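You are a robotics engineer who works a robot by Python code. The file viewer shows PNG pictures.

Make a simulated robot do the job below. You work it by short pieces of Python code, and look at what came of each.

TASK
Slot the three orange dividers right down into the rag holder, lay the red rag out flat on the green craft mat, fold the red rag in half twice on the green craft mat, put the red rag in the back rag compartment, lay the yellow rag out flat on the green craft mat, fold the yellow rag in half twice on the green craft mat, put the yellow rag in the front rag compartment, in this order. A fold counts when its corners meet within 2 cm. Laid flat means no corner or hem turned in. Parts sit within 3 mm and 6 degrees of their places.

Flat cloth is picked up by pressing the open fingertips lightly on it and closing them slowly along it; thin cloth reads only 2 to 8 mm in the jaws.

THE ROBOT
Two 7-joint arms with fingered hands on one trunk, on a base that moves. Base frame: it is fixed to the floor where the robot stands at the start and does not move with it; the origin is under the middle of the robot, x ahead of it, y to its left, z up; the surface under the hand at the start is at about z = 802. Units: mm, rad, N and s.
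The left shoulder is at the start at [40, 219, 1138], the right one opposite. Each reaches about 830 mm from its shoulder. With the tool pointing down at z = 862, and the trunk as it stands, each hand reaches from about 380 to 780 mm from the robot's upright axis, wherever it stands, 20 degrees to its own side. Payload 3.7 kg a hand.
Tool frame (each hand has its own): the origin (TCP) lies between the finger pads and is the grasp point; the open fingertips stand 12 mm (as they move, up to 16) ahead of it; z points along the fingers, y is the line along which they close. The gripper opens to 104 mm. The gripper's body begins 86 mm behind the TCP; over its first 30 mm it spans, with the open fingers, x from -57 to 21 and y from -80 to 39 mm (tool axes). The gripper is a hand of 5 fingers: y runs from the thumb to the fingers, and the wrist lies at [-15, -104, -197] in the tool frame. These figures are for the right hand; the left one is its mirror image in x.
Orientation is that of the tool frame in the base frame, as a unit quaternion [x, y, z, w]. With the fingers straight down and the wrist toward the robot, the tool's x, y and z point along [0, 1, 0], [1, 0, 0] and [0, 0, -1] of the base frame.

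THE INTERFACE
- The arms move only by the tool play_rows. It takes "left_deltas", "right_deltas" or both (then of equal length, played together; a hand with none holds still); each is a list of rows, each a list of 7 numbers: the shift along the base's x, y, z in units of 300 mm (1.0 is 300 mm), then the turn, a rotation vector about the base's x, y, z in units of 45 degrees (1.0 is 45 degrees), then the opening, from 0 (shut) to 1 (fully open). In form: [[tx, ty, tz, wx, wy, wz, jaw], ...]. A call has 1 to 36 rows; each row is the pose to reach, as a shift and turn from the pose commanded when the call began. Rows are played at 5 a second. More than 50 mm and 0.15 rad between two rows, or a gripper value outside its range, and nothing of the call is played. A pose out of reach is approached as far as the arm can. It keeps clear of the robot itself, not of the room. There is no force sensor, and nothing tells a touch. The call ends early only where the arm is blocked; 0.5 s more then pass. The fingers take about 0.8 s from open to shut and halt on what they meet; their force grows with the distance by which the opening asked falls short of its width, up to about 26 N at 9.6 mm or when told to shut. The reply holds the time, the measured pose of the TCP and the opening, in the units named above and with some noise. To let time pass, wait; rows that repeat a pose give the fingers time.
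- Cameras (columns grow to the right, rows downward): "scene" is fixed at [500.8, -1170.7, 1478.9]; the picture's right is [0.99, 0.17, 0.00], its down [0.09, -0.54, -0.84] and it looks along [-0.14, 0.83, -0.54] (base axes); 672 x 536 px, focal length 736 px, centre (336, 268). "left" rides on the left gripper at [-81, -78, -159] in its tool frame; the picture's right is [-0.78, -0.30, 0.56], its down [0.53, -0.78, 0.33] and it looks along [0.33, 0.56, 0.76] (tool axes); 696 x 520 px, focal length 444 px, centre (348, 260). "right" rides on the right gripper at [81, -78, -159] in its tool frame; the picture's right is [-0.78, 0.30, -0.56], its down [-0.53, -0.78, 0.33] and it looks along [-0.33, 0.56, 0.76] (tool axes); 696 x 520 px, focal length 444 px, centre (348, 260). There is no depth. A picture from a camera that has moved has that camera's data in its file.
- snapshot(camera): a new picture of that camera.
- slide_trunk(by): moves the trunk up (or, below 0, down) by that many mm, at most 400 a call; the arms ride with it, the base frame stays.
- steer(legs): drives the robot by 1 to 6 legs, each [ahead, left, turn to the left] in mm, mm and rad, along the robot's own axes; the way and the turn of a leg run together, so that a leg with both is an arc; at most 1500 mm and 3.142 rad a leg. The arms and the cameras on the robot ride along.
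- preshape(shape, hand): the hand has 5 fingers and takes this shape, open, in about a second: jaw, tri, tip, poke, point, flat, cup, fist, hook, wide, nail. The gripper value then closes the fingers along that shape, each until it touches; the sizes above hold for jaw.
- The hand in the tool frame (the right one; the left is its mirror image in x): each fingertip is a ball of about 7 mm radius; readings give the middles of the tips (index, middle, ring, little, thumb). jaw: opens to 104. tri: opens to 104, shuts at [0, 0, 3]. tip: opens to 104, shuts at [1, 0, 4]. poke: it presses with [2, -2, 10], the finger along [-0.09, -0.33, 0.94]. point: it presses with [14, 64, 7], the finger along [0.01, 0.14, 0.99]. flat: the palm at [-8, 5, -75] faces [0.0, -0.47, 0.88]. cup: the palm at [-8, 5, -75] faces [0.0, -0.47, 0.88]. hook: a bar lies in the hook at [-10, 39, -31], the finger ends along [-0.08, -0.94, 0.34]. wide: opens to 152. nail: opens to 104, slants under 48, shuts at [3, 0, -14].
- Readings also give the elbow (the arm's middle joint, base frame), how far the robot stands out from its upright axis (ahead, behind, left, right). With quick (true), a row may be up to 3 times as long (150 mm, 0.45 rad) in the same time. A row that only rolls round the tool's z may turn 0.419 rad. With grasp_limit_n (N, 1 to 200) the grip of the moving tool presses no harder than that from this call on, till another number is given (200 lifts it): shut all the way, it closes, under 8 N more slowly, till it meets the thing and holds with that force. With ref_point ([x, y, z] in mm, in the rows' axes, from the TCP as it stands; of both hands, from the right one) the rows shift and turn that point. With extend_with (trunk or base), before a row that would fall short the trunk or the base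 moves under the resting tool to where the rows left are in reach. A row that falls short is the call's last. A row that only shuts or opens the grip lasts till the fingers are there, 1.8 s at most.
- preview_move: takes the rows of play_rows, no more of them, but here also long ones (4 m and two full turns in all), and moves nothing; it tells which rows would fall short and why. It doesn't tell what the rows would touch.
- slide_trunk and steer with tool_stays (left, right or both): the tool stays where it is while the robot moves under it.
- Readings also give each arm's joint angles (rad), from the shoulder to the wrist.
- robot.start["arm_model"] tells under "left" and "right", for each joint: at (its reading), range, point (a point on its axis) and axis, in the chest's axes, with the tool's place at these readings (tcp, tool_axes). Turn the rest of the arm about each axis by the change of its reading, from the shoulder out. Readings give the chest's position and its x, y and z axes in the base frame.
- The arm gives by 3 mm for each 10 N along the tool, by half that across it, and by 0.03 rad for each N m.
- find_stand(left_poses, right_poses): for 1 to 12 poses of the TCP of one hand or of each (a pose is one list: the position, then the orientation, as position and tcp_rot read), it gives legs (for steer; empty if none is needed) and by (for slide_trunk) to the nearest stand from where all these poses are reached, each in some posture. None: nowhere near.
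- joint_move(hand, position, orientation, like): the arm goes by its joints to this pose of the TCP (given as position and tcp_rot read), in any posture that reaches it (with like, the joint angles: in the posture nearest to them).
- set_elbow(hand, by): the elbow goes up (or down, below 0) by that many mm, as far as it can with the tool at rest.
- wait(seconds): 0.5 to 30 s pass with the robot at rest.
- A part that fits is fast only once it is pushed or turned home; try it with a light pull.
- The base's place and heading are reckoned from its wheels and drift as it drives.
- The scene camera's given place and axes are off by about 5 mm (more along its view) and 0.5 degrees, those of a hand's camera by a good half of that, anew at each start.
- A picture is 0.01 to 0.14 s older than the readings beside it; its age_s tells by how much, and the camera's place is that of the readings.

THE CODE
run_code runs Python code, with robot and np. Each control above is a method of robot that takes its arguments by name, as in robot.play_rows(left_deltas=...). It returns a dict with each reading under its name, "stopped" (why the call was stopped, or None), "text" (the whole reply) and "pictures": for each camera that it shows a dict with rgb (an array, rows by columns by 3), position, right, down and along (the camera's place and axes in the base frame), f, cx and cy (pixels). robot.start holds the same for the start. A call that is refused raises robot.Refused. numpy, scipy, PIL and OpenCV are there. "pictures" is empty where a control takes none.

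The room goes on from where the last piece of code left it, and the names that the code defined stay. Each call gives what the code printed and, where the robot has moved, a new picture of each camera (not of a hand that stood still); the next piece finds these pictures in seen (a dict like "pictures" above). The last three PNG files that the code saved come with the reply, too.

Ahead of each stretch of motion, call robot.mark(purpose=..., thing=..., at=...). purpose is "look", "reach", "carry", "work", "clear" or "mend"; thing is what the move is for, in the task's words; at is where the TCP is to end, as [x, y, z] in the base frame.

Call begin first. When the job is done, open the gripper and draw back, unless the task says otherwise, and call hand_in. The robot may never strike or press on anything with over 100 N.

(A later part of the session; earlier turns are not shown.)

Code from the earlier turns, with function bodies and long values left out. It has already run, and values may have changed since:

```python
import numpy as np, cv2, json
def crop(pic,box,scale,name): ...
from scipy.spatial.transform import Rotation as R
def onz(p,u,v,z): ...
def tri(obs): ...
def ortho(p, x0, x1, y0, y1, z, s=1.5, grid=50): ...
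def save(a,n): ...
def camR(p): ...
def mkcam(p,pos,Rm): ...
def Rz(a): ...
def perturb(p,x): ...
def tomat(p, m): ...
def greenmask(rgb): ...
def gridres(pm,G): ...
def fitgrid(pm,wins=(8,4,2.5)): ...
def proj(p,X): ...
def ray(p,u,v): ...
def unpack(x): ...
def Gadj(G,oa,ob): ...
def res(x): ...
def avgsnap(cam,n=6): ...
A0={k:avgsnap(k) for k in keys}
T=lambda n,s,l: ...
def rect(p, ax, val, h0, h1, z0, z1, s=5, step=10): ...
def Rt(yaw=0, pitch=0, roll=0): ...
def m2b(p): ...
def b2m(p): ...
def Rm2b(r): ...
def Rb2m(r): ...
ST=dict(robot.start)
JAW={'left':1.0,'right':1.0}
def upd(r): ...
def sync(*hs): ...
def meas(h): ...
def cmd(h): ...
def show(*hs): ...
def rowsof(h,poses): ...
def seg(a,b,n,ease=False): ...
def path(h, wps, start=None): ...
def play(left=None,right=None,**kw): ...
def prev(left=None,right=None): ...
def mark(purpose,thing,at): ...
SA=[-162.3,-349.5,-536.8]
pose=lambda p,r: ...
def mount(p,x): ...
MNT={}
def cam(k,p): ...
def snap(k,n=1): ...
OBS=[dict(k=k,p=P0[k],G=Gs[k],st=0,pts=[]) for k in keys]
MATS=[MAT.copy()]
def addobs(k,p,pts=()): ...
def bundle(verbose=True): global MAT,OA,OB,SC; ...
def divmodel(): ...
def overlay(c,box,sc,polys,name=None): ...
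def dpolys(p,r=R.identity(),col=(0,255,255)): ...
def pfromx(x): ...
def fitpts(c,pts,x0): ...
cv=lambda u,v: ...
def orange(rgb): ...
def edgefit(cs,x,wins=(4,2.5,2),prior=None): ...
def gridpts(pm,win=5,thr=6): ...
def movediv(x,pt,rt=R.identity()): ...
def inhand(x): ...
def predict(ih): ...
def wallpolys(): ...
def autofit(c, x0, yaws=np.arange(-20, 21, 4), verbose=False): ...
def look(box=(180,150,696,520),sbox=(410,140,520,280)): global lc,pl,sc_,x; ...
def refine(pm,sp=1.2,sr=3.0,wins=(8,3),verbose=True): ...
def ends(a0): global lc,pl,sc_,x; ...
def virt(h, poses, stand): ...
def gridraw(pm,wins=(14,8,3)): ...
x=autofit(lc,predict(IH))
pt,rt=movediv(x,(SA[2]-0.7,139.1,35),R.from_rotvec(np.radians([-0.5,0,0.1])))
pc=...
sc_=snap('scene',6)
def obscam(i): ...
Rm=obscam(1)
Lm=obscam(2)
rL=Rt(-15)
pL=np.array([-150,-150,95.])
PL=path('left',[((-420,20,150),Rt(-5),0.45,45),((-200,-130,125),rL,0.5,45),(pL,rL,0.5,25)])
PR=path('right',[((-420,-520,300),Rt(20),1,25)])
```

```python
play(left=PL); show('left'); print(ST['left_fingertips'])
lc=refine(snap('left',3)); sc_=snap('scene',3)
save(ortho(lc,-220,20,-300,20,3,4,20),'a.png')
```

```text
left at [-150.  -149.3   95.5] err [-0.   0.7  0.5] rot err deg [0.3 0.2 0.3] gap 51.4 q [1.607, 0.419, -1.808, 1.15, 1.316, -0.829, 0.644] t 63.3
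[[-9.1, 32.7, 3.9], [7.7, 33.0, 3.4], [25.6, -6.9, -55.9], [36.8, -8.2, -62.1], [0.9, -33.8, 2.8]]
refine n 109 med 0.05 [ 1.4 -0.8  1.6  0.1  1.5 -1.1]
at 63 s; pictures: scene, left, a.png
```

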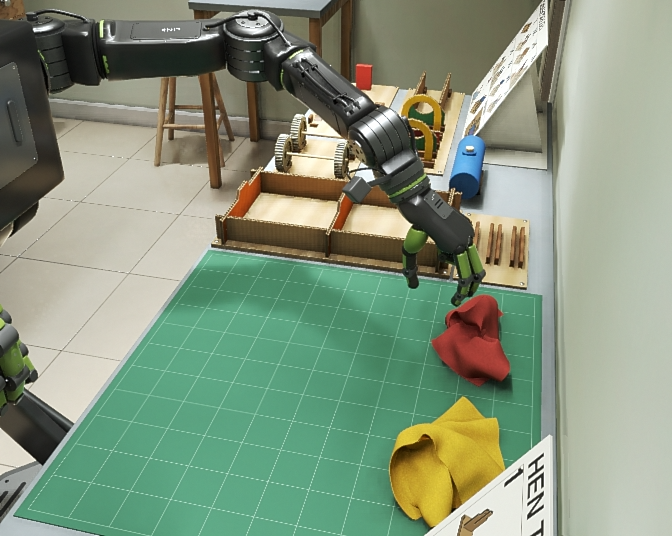

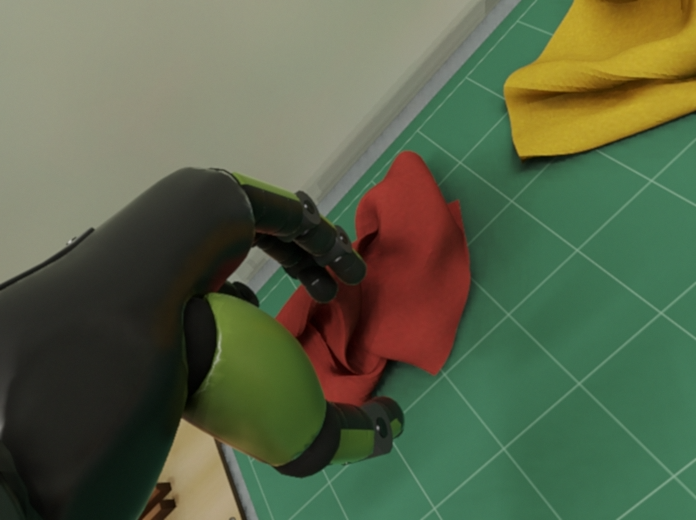

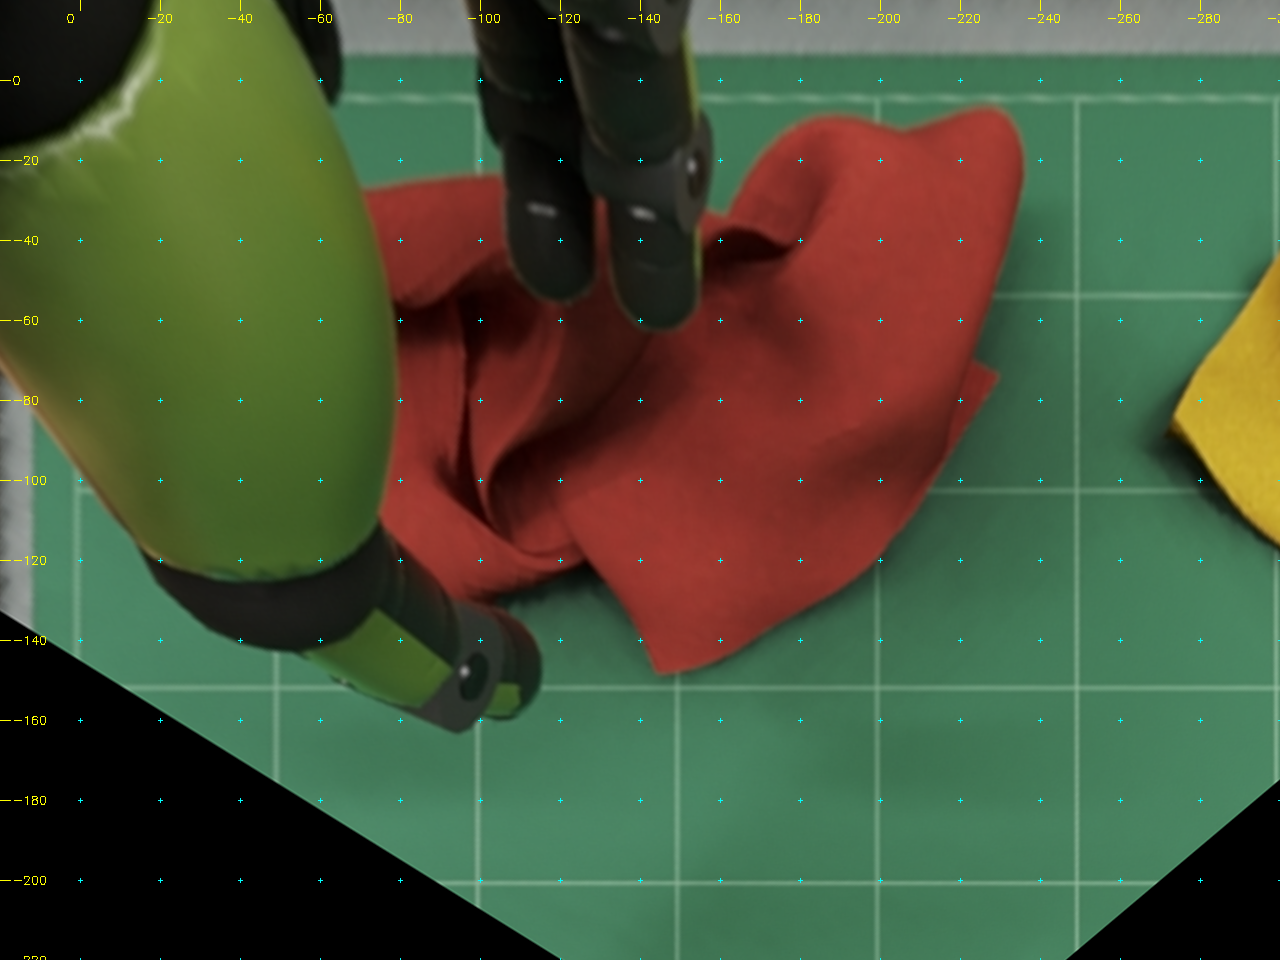

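```python
def dirv(yaw): return np.array([np.cos(np.radians(yaw)),np.sin(np.radians(yaw)),0])
rL=Rt(-17,4); g=np.array([-148,-145,0.])+26*dirv(-17)
mark('reach','red rag',g+[0,0,10])
play(left=path('left',[(g+[0,0,35],rL,0.31,30),(g+[0,0,16],rL,0.31,10),(g+[0,0,9],rL,0.31,4)]))
show('left'); print(ST['left_fingertips'])
a1=snap('left')['rgb']
play(left=path('left',[(None,None,0.0,10,6)]))
show('left'); print(ST['left_fingertips'])
sc_=snap('scene',2); crop(sc_,(400,270,540,400),7,'a.png'); save(a1,'b.png')
```

```text
left at [-124.5 -153.1   13.3] err [-1.3 -0.5  4.3] rot err deg [ 0.3  0.  -0. ] gap 33.3 q [1.426, 0.328, -1.82, 0.925, 1.26, -0.593, 0.559] t 65.2
[[-8.2, 23.1, 4.5], [9.8, 22.7, 4.1], [25.5, -6.5, -55.3], [36.2, -8.5, -62.0], [-0.5, -23.1, 3.1]]
left at [-124.5 -151.5   10.4] err [-1.3  1.1  1.4] rot err deg [ 0.1  0.  -0.1] gap 7.0 q [1.424, 0.33, -1.822, 0.929, 1.258, -0.59, 0.562] t 67.9
[[-9.1, 9.9, 3.2], [6.6, 7.3, 1.0], [25.1, -6.6, -64.3], [36.8, -6.2, -70.5], [-2.2, -3.8, -0.2]]
at 68 s; pictures: scene, left, a.png, b.png
```

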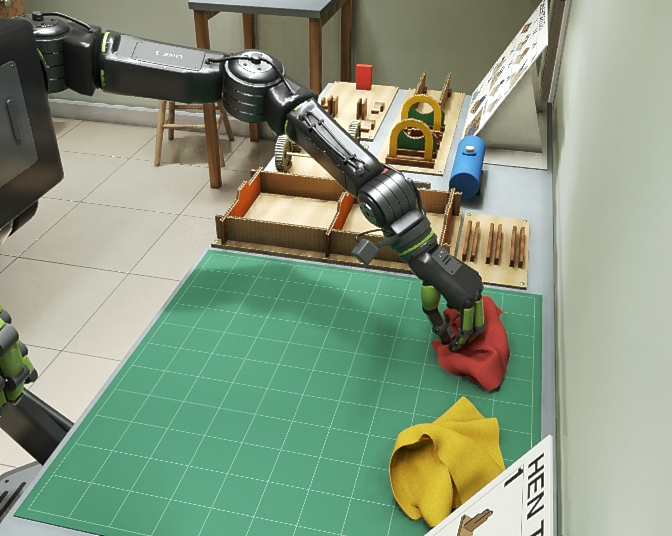

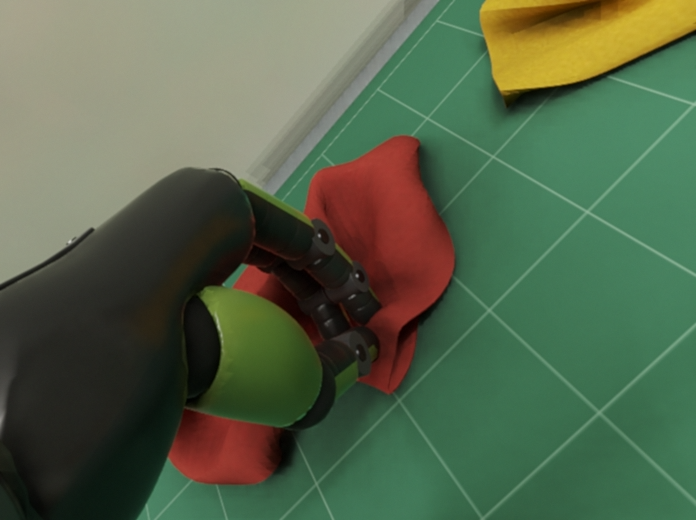

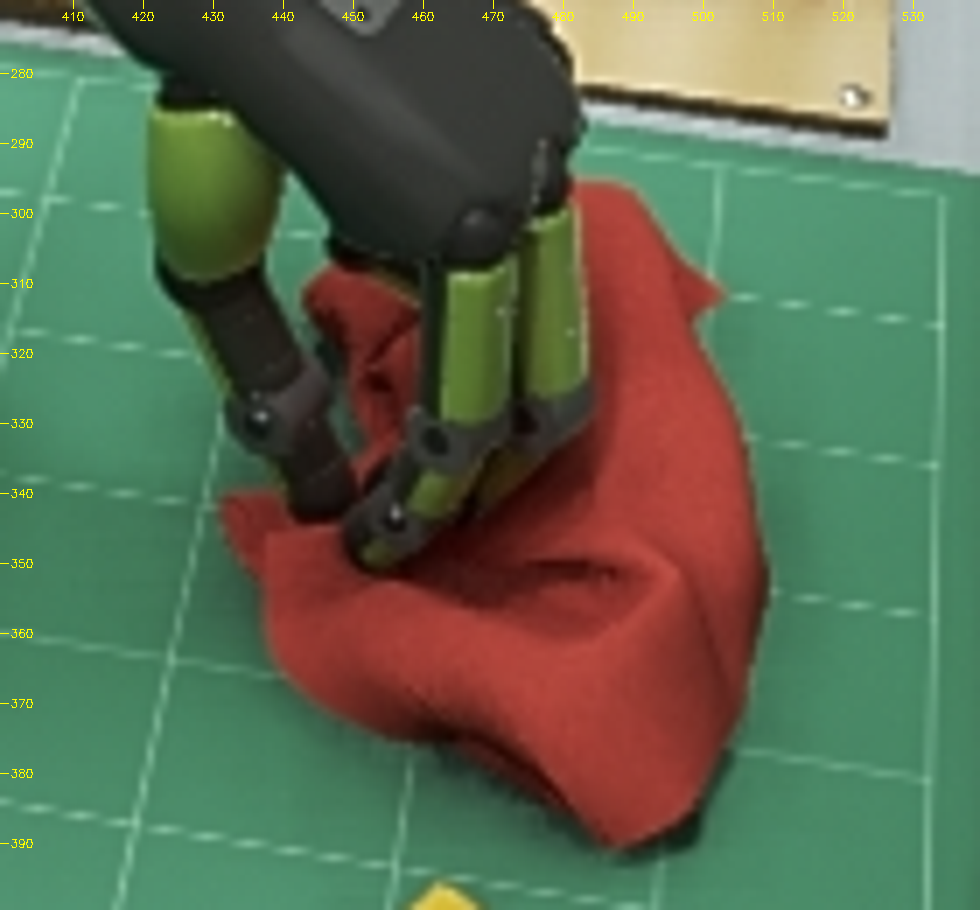

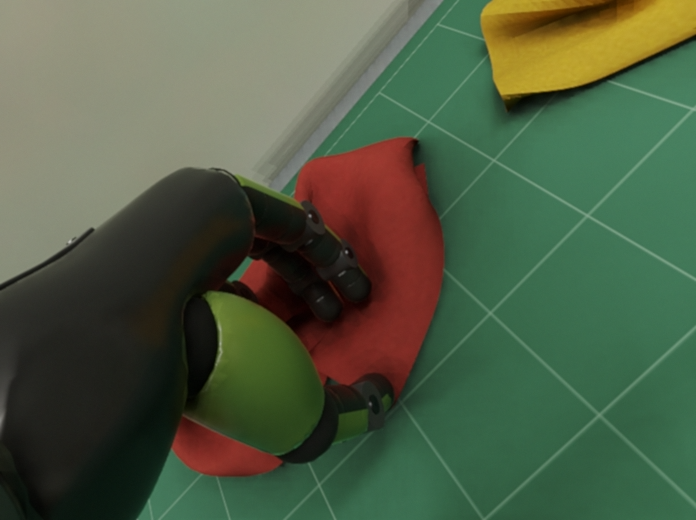

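```python
mark('work','red rag',(-300,-200,440))
play(left=path('left',[(g+[0,0,40],rL,0,12),((-165,-160,170),Rt(-17,10),0,30)]))
show('left'); print(ST['left_fingertips'])
sc_=snap('scene',2); crop(sc_,(370,170,560,400),4.5,'a.png')
```

```text
left at [-166.2 -161.6  169.2] err [-1.2 -1.6 -0.8] rot err deg [-0.2  0.4  0.2] gap 1.0 q [1.73, 0.545, -1.799, 1.435, 1.145, -0.806, 0.852] t 70.0
[[-9.5, -1.7, 0.0], [10.6, -5.4, -3.9], [25.1, -4.6, -65.4], [36.7, -5.0, -70.7], [-0.9, 19.4, -9.1]]
at 70 s; pictures: scene, left, a.png
```

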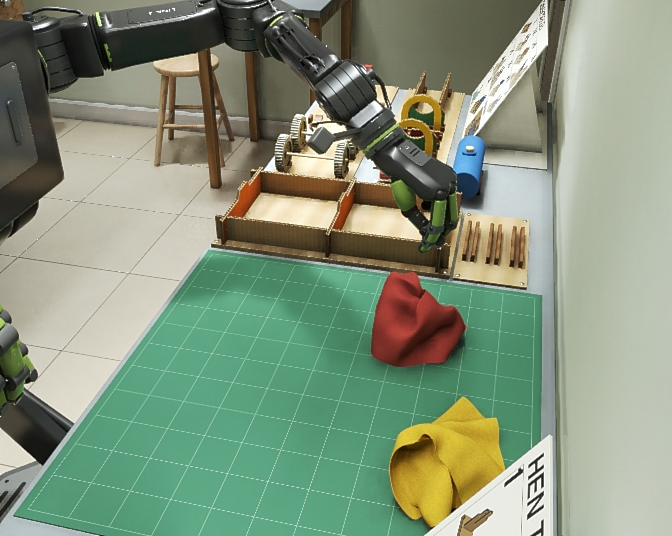

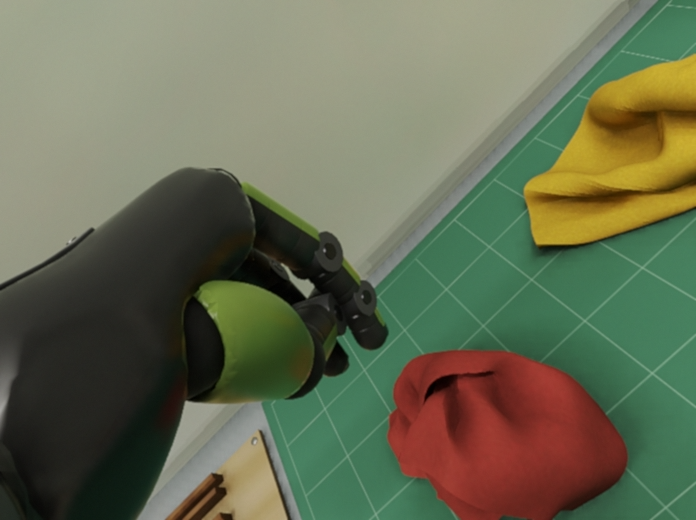

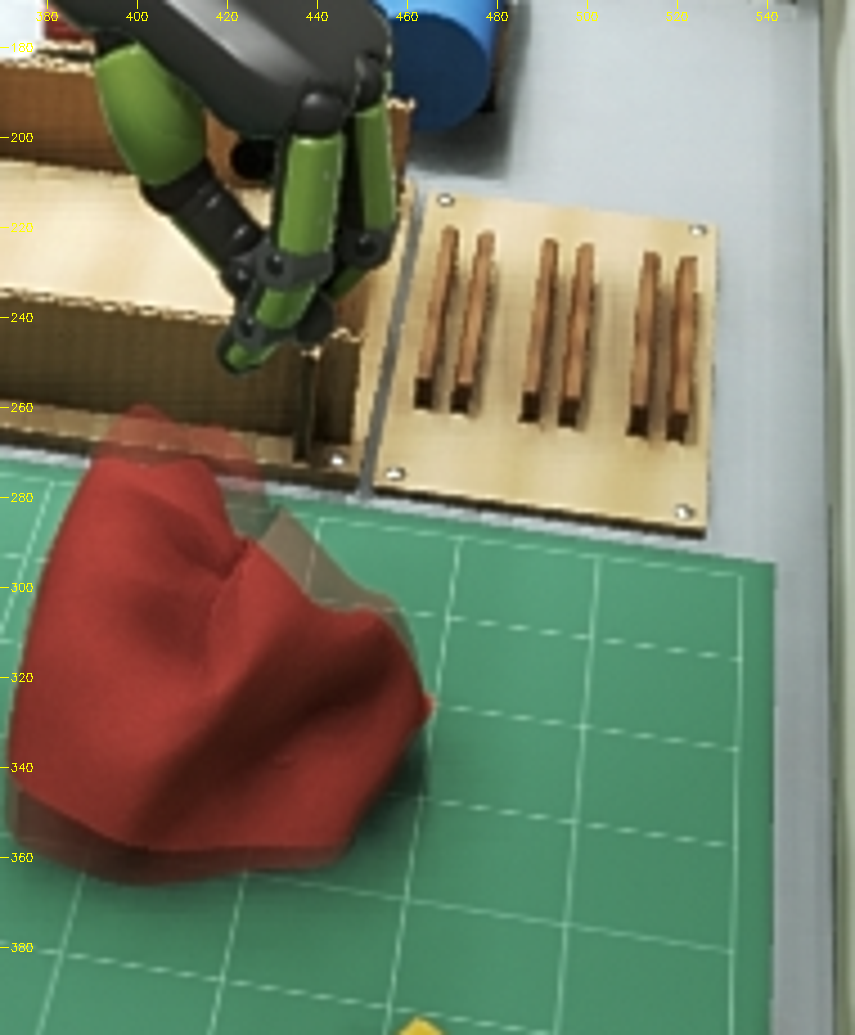

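```python
mark('mend','red rag',meas('left')[0])
r=upd(robot.preshape(shape='jaw',hand='left')); JAW['left']=1.0; print(r['left_fingertips'],r['left_finger_gap'])
upd(robot.wait(seconds=0.5))
lc=refine(snap('left',3)); sc_=snap('scene',3)
crop(sc_,(330,260,510,420),6.5,'a.png'); save(ortho(lc,-330,-30,-300,20,3,4,20),'b.png')
```

```text
[[-7.1, 53.7, 4.3], [10.7, 56.3, 4.5], [27.8, 55.0, 1.2], [44.0, 47.8, -13.2], [0.0, -53.1, 3.1]] 94.1
refine n 136 med 0.06 [ 0.7  0.4  0.4  0.   1.8 -1.1]
at 72 s; pictures: scene, left, a.png, b.png
```

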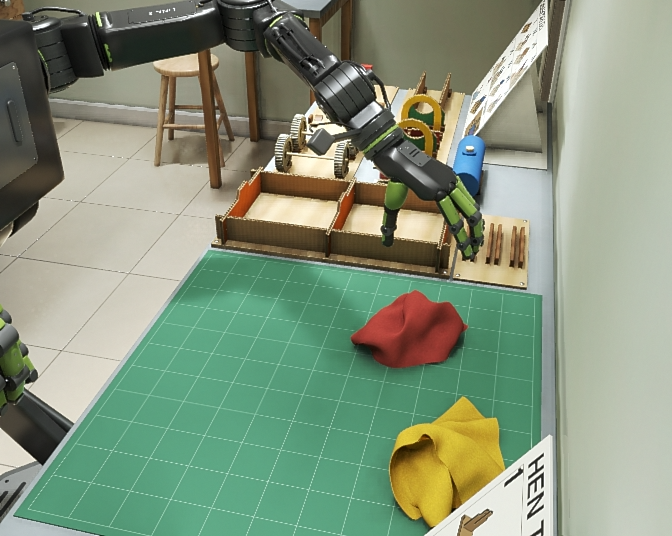

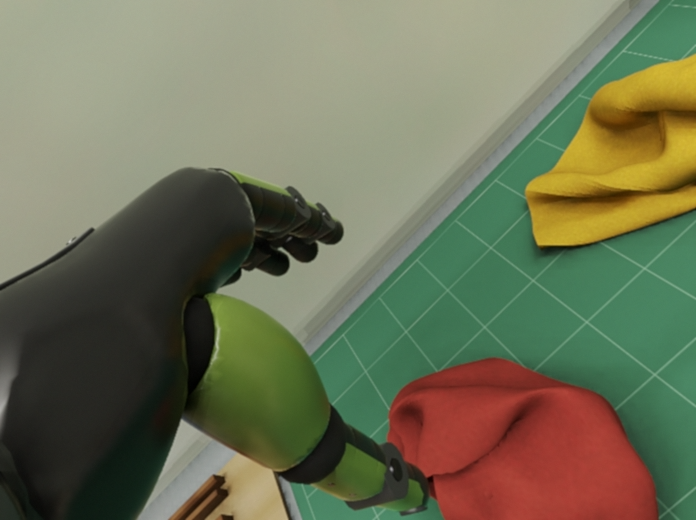

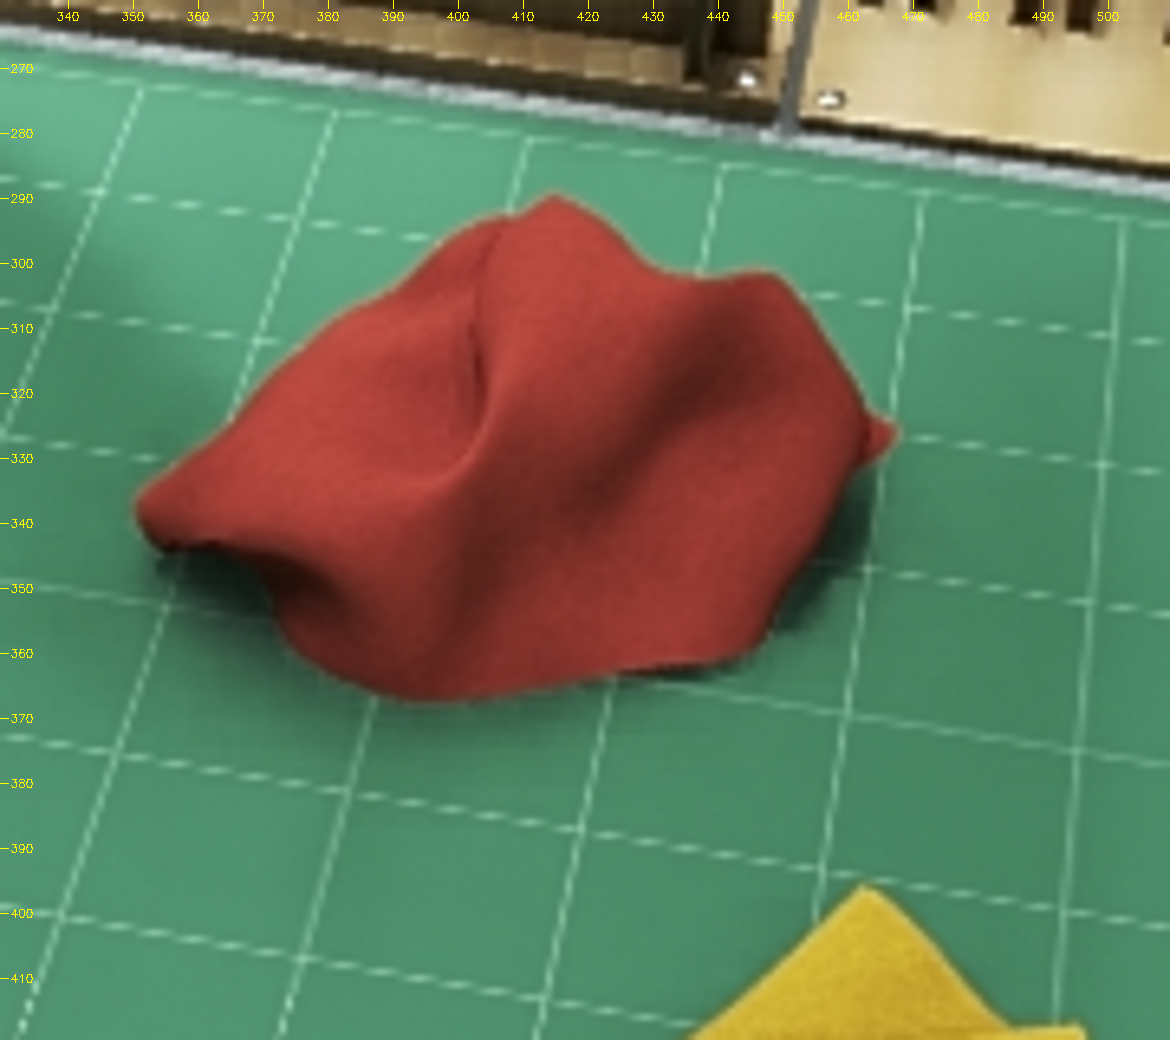

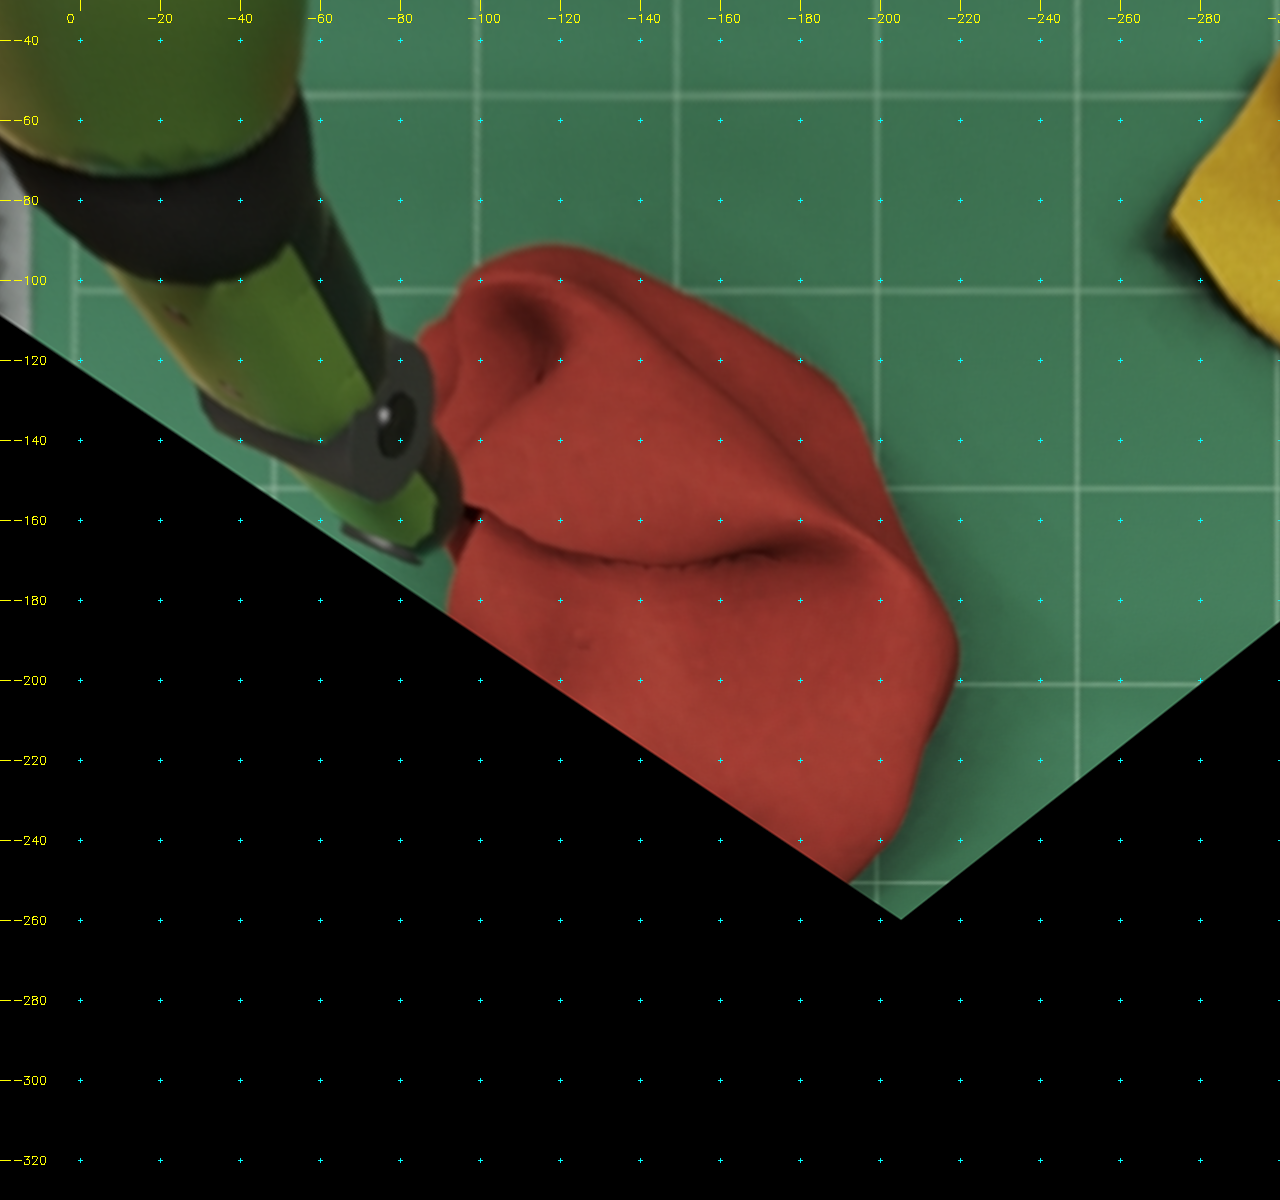

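```python
print(onz(sc_,350,338,10),onz(sc_,355,344,2),onz(sc_,467.5,326,2))
rL=Rt(0,0); pL=np.array([-290,-150,105.])
mark('reach','red rag',pL)
play(left=path('left',[(pL,rL,0.5,35)])); show('left'); print(ST['left_fingertips'])
lc=refine(snap('left',3)); sc_=snap('scene',3)
crop(lc,(280,100,620,440),3.5,'a.png'); save(ortho(lc,-330,-30,-300,20,3,4,20),'b.png')
```

```text
[-262.  -180.4   10. ] [-254.  -182.4    2. ] [-98.9 -99.7   2. ]
left at [-290.6 -149.8  106.8] err [-0.6  0.2  1.8] rot err deg [0.2 0.  0. ] gap 53.4 q [1.707, 0.63, -1.866, 1.878, 0.949, -1.183, 1.449] t 73.4
[[-5.8, 33.3, 4.4], [11.2, 34.9, 3.7], [27.6, 34.0, 0.3], [42.9, 35.1, -11.9], [0.3, -32.8, 3.4]]
refine n 213 med 0.04 [ 0.4 -1.   1.1 -1.4  0.7 -0.4]
at 73 s; pictures: scene, left, a.png, b.png
```

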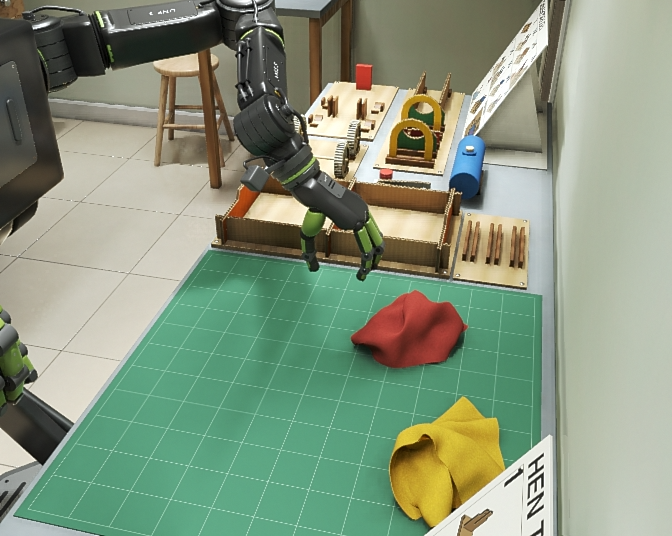

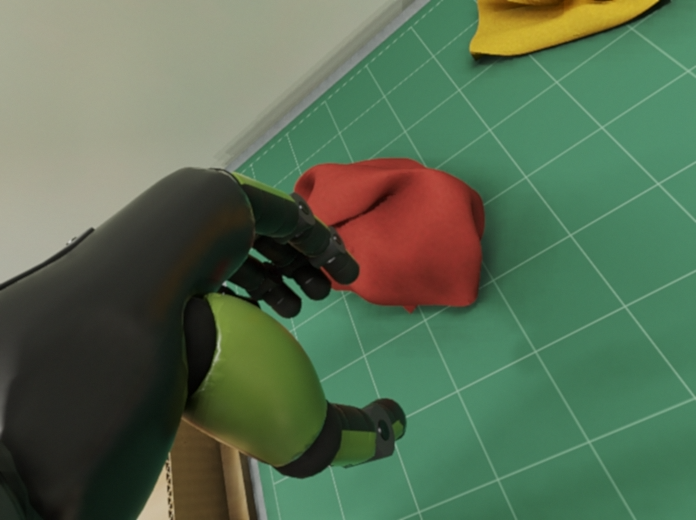

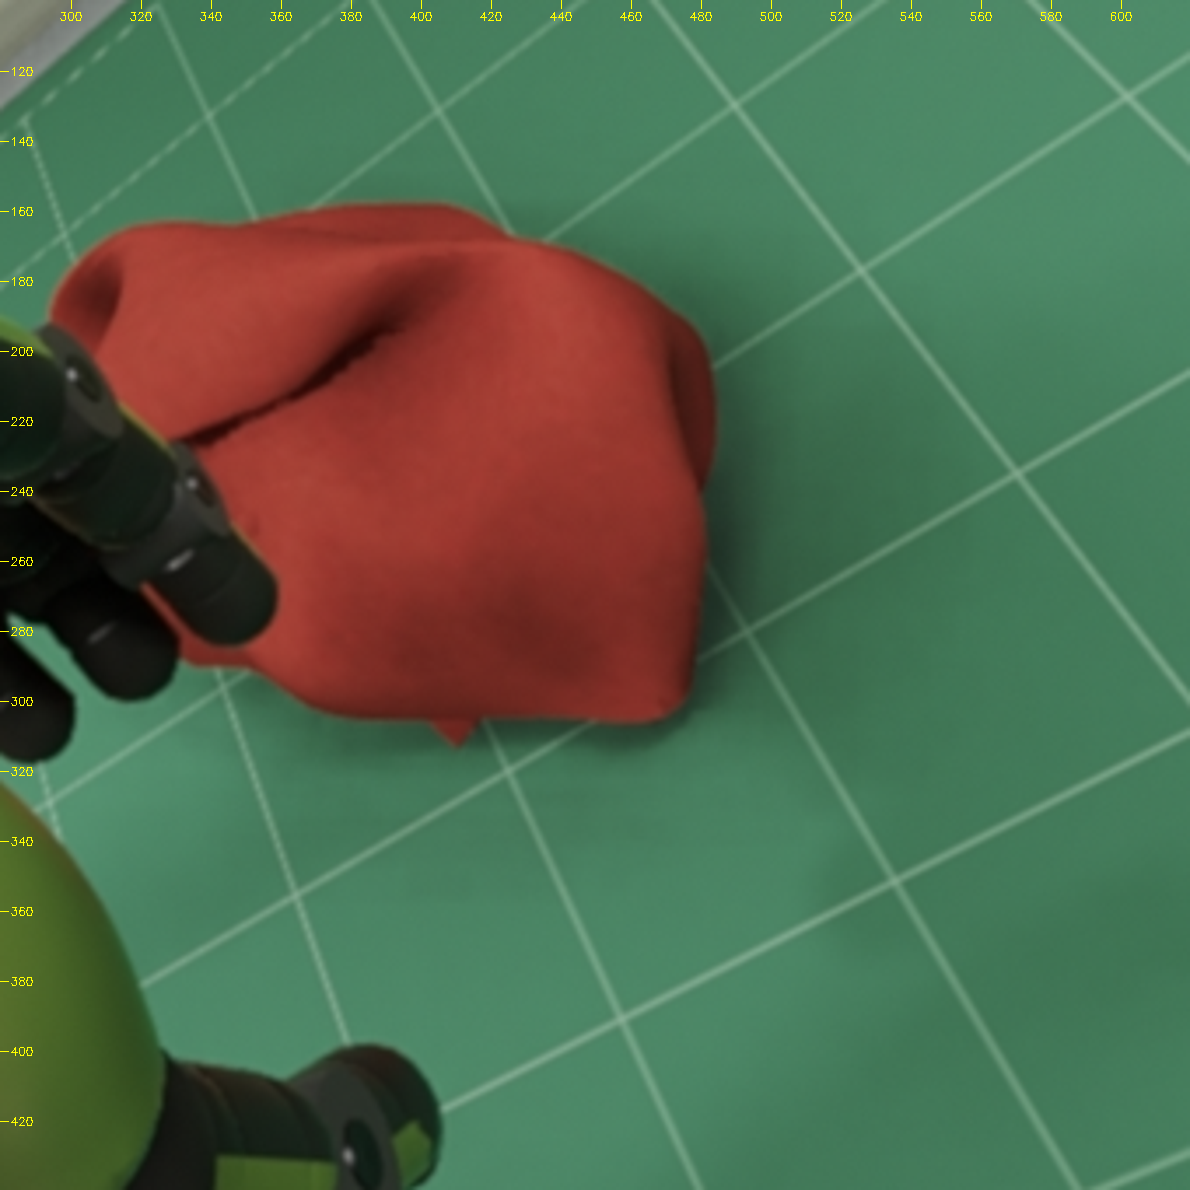

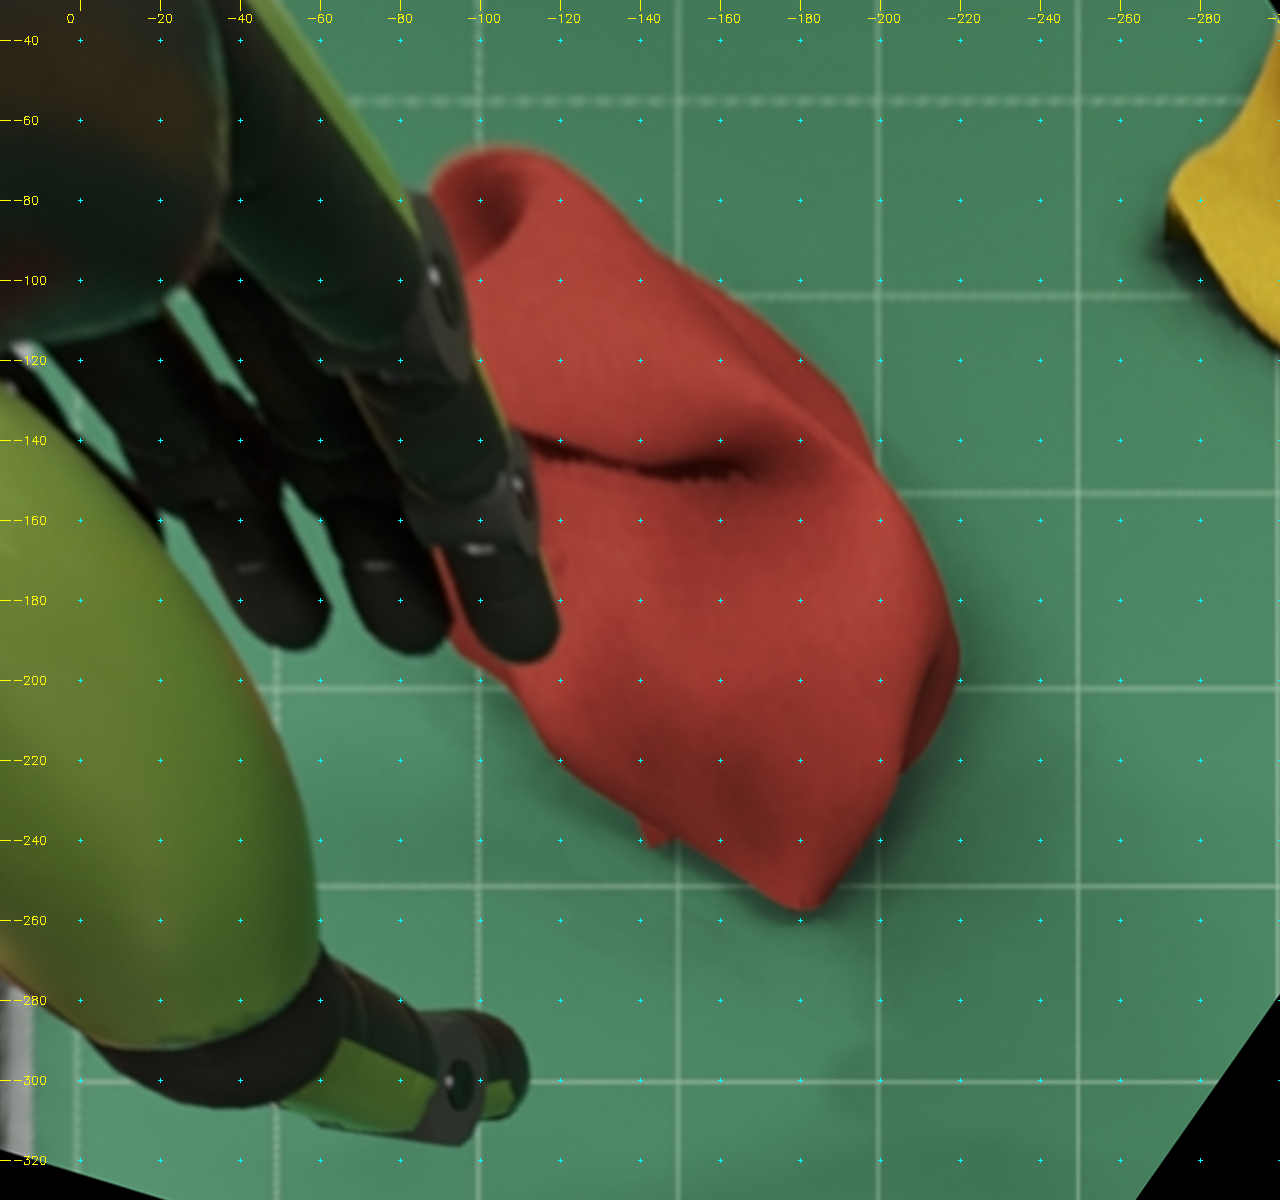

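```python
rL=Rt(5,0); g=np.array([-238,-180,0.])
mark('reach','red rag',g+[0,0,11])
play(left=path('left',[(g+[-6,0,50],rL,0.5,30),(g+[0,0,20],rL,0.5,14),(g+[0,0,11],rL,0.5,5)]))
show('left')
play(left=path('left',[(None,None,0.0,10,7)]),grasp_limit_n=8)
show('left'); print(ST['left_fingertips'])
sc_=snap('scene',2); crop(sc_,(310,260,490,400),6,'a.png')
```

```text
left at [-240.2 -180.6   12.6] err [-2.2 -0.6  1.6] rot err deg [ 0.3 -0.2  0. ] gap 51.5 q [1.503, 0.412, -1.906, 1.527, 0.819, -1.082, 1.532] t 75.4
left at [-239.1 -180.1   10.7] err [-1.1 -0.1 -0.3] rot err deg [0.2 0.  0.2] gap 17.1 q [1.503, 0.412, -1.906, 1.525, 0.822, -1.082, 1.531] t 77.7
[[-5.6, 13.1, 2.7], [11.4, 14.6, 3.0], [27.7, 12.1, 0.9], [43.8, 13.8, -12.4], [-0.7, -8.2, -0.3]]
at 78 s; pictures: scene, left, a.png
```

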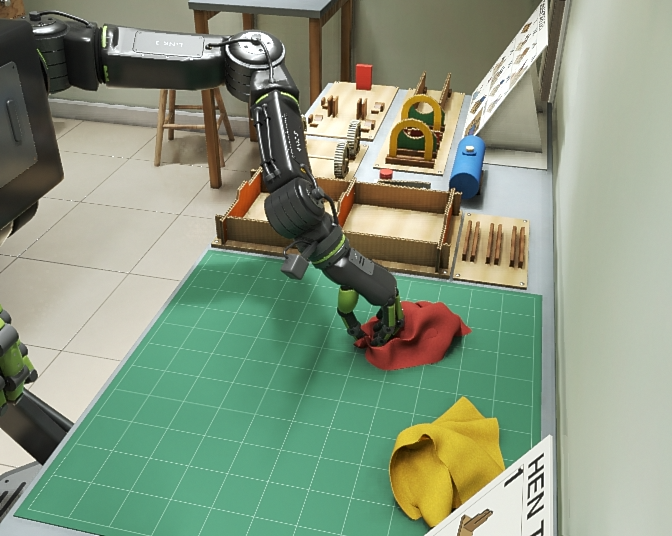

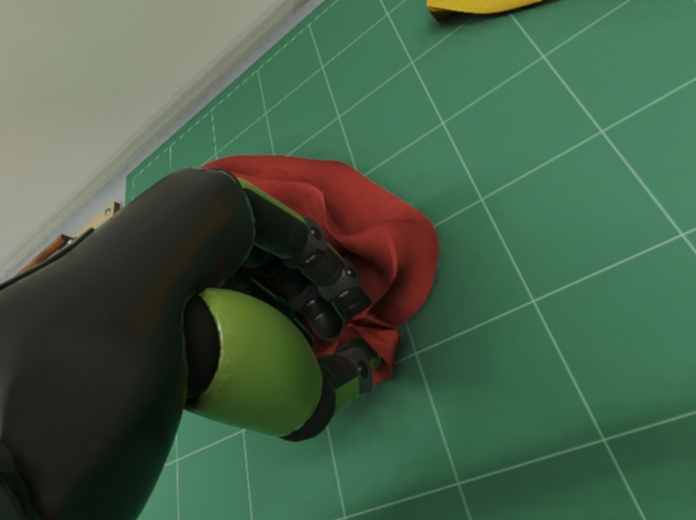

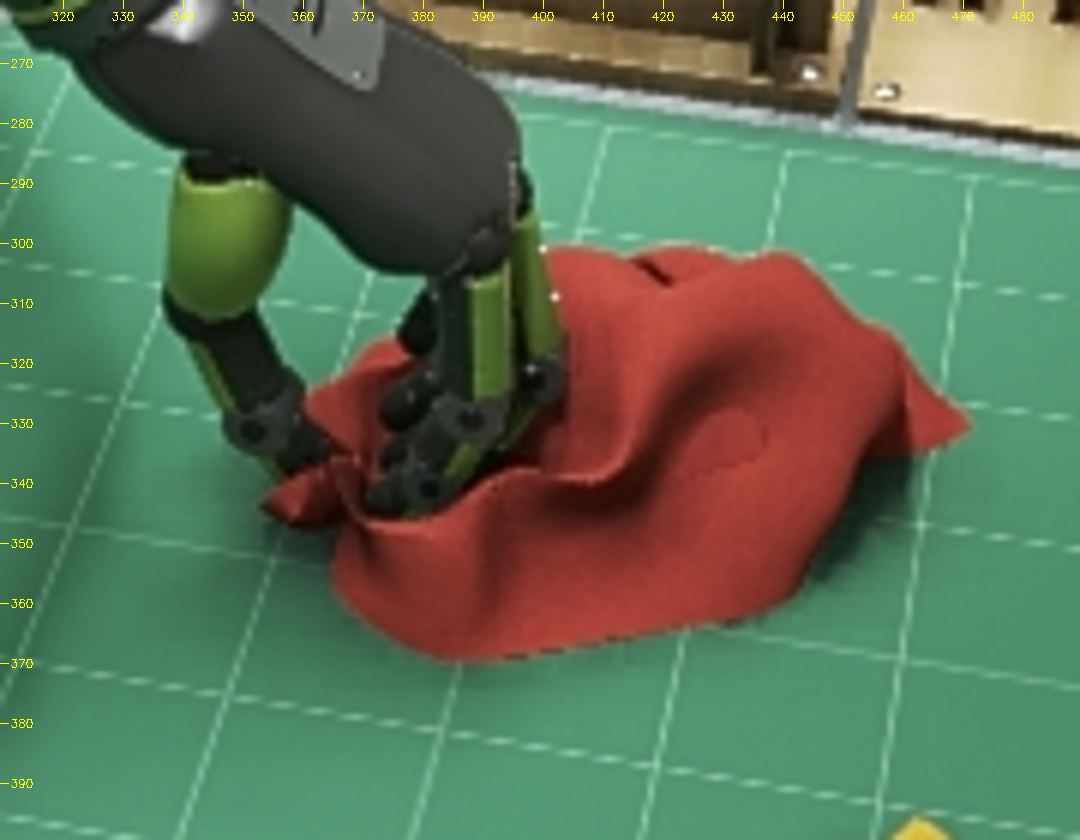

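```python
mark('work','red rag',(-300,-220,400))
play(left=path('left',[(g+[0,0,25],rL,0,5),(g+[0,0,60],rL,0,15),((-265,-195,200),Rt(0,10),0,30)]))
show('left'); print(ST['left_fingertips'])
sc_=snap('scene',1); crop(sc_,(270,130,510,400),4,'a.png')
```

```text
left at [-268.4 -194.3  199.7] err [-3.4  0.7 -0.3] rot err deg [0.  0.3 0.3] gap 6.8 q [1.854, 0.518, -1.792, 1.862, 0.958, -1.286, 1.503] t 80.6
[[-6.1, 9.8, 4.1], [10.7, 7.7, 2.6], [28.5, 5.1, 0.4], [41.8, 6.6, -12.0], [-2.3, -4.9, 0.7]]
at 81 s; pictures: scene, left, a.png
```

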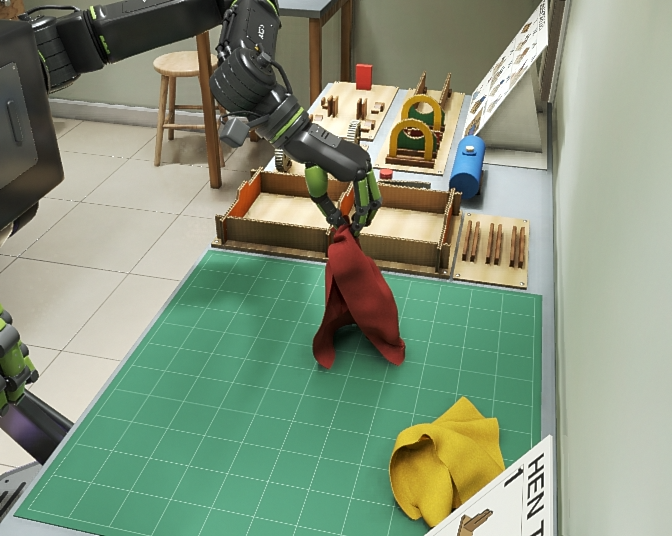

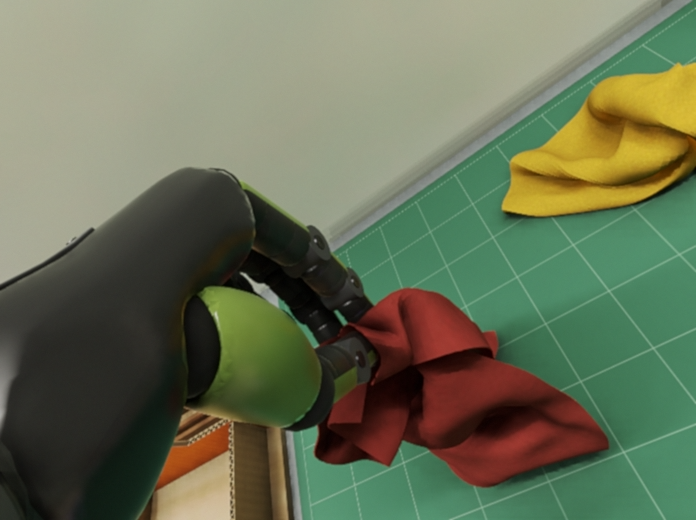

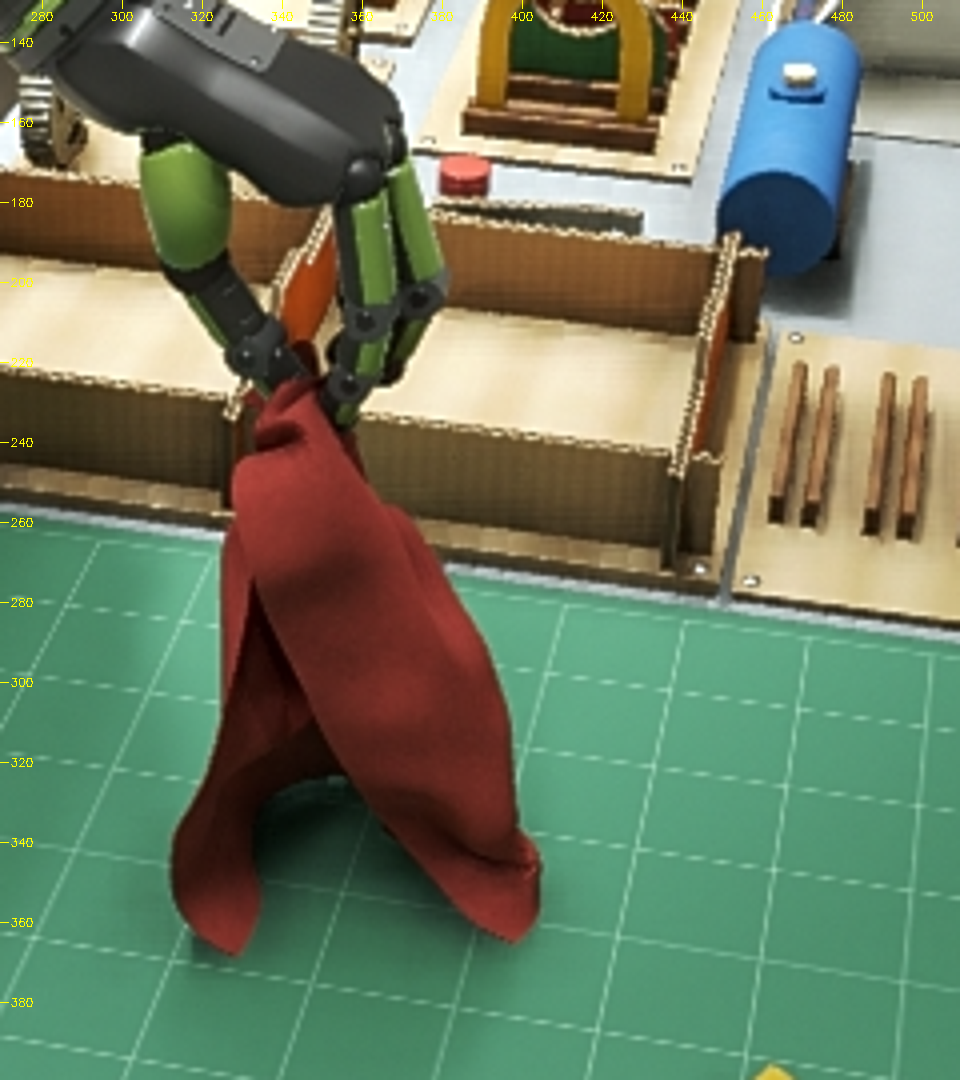

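```python
play(left=path('left',[((-280,-215,340),Rt(0,20),0,28)]))
upd(robot.wait(seconds=0.6))
show('left'); print(ST['left_fingertips'])
sc_=snap('scene',2); lc=snap('left',2); crop(sc_,(250,100,450,400),4,'a.png'); crop(lc,(260,240,696,520),3,'b.png')
```

```text
left at [-282.2 -216.1  339.5] err [-2.2 -1.1 -0.5] rot err deg [0.  0.3 0.2] gap 6.7 q [2.072, 0.478, -1.658, 1.871, 1.056, -1.426, 1.463] t 83.4
[[-6.1, 9.8, 4.1], [10.7, 7.7, 2.6], [28.5, 5.1, 0.4], [41.8, 6.6, -12.0], [-2.3, -4.9, 0.7]]
at 83 s; pictures: scene, left, a.png, b.png
```

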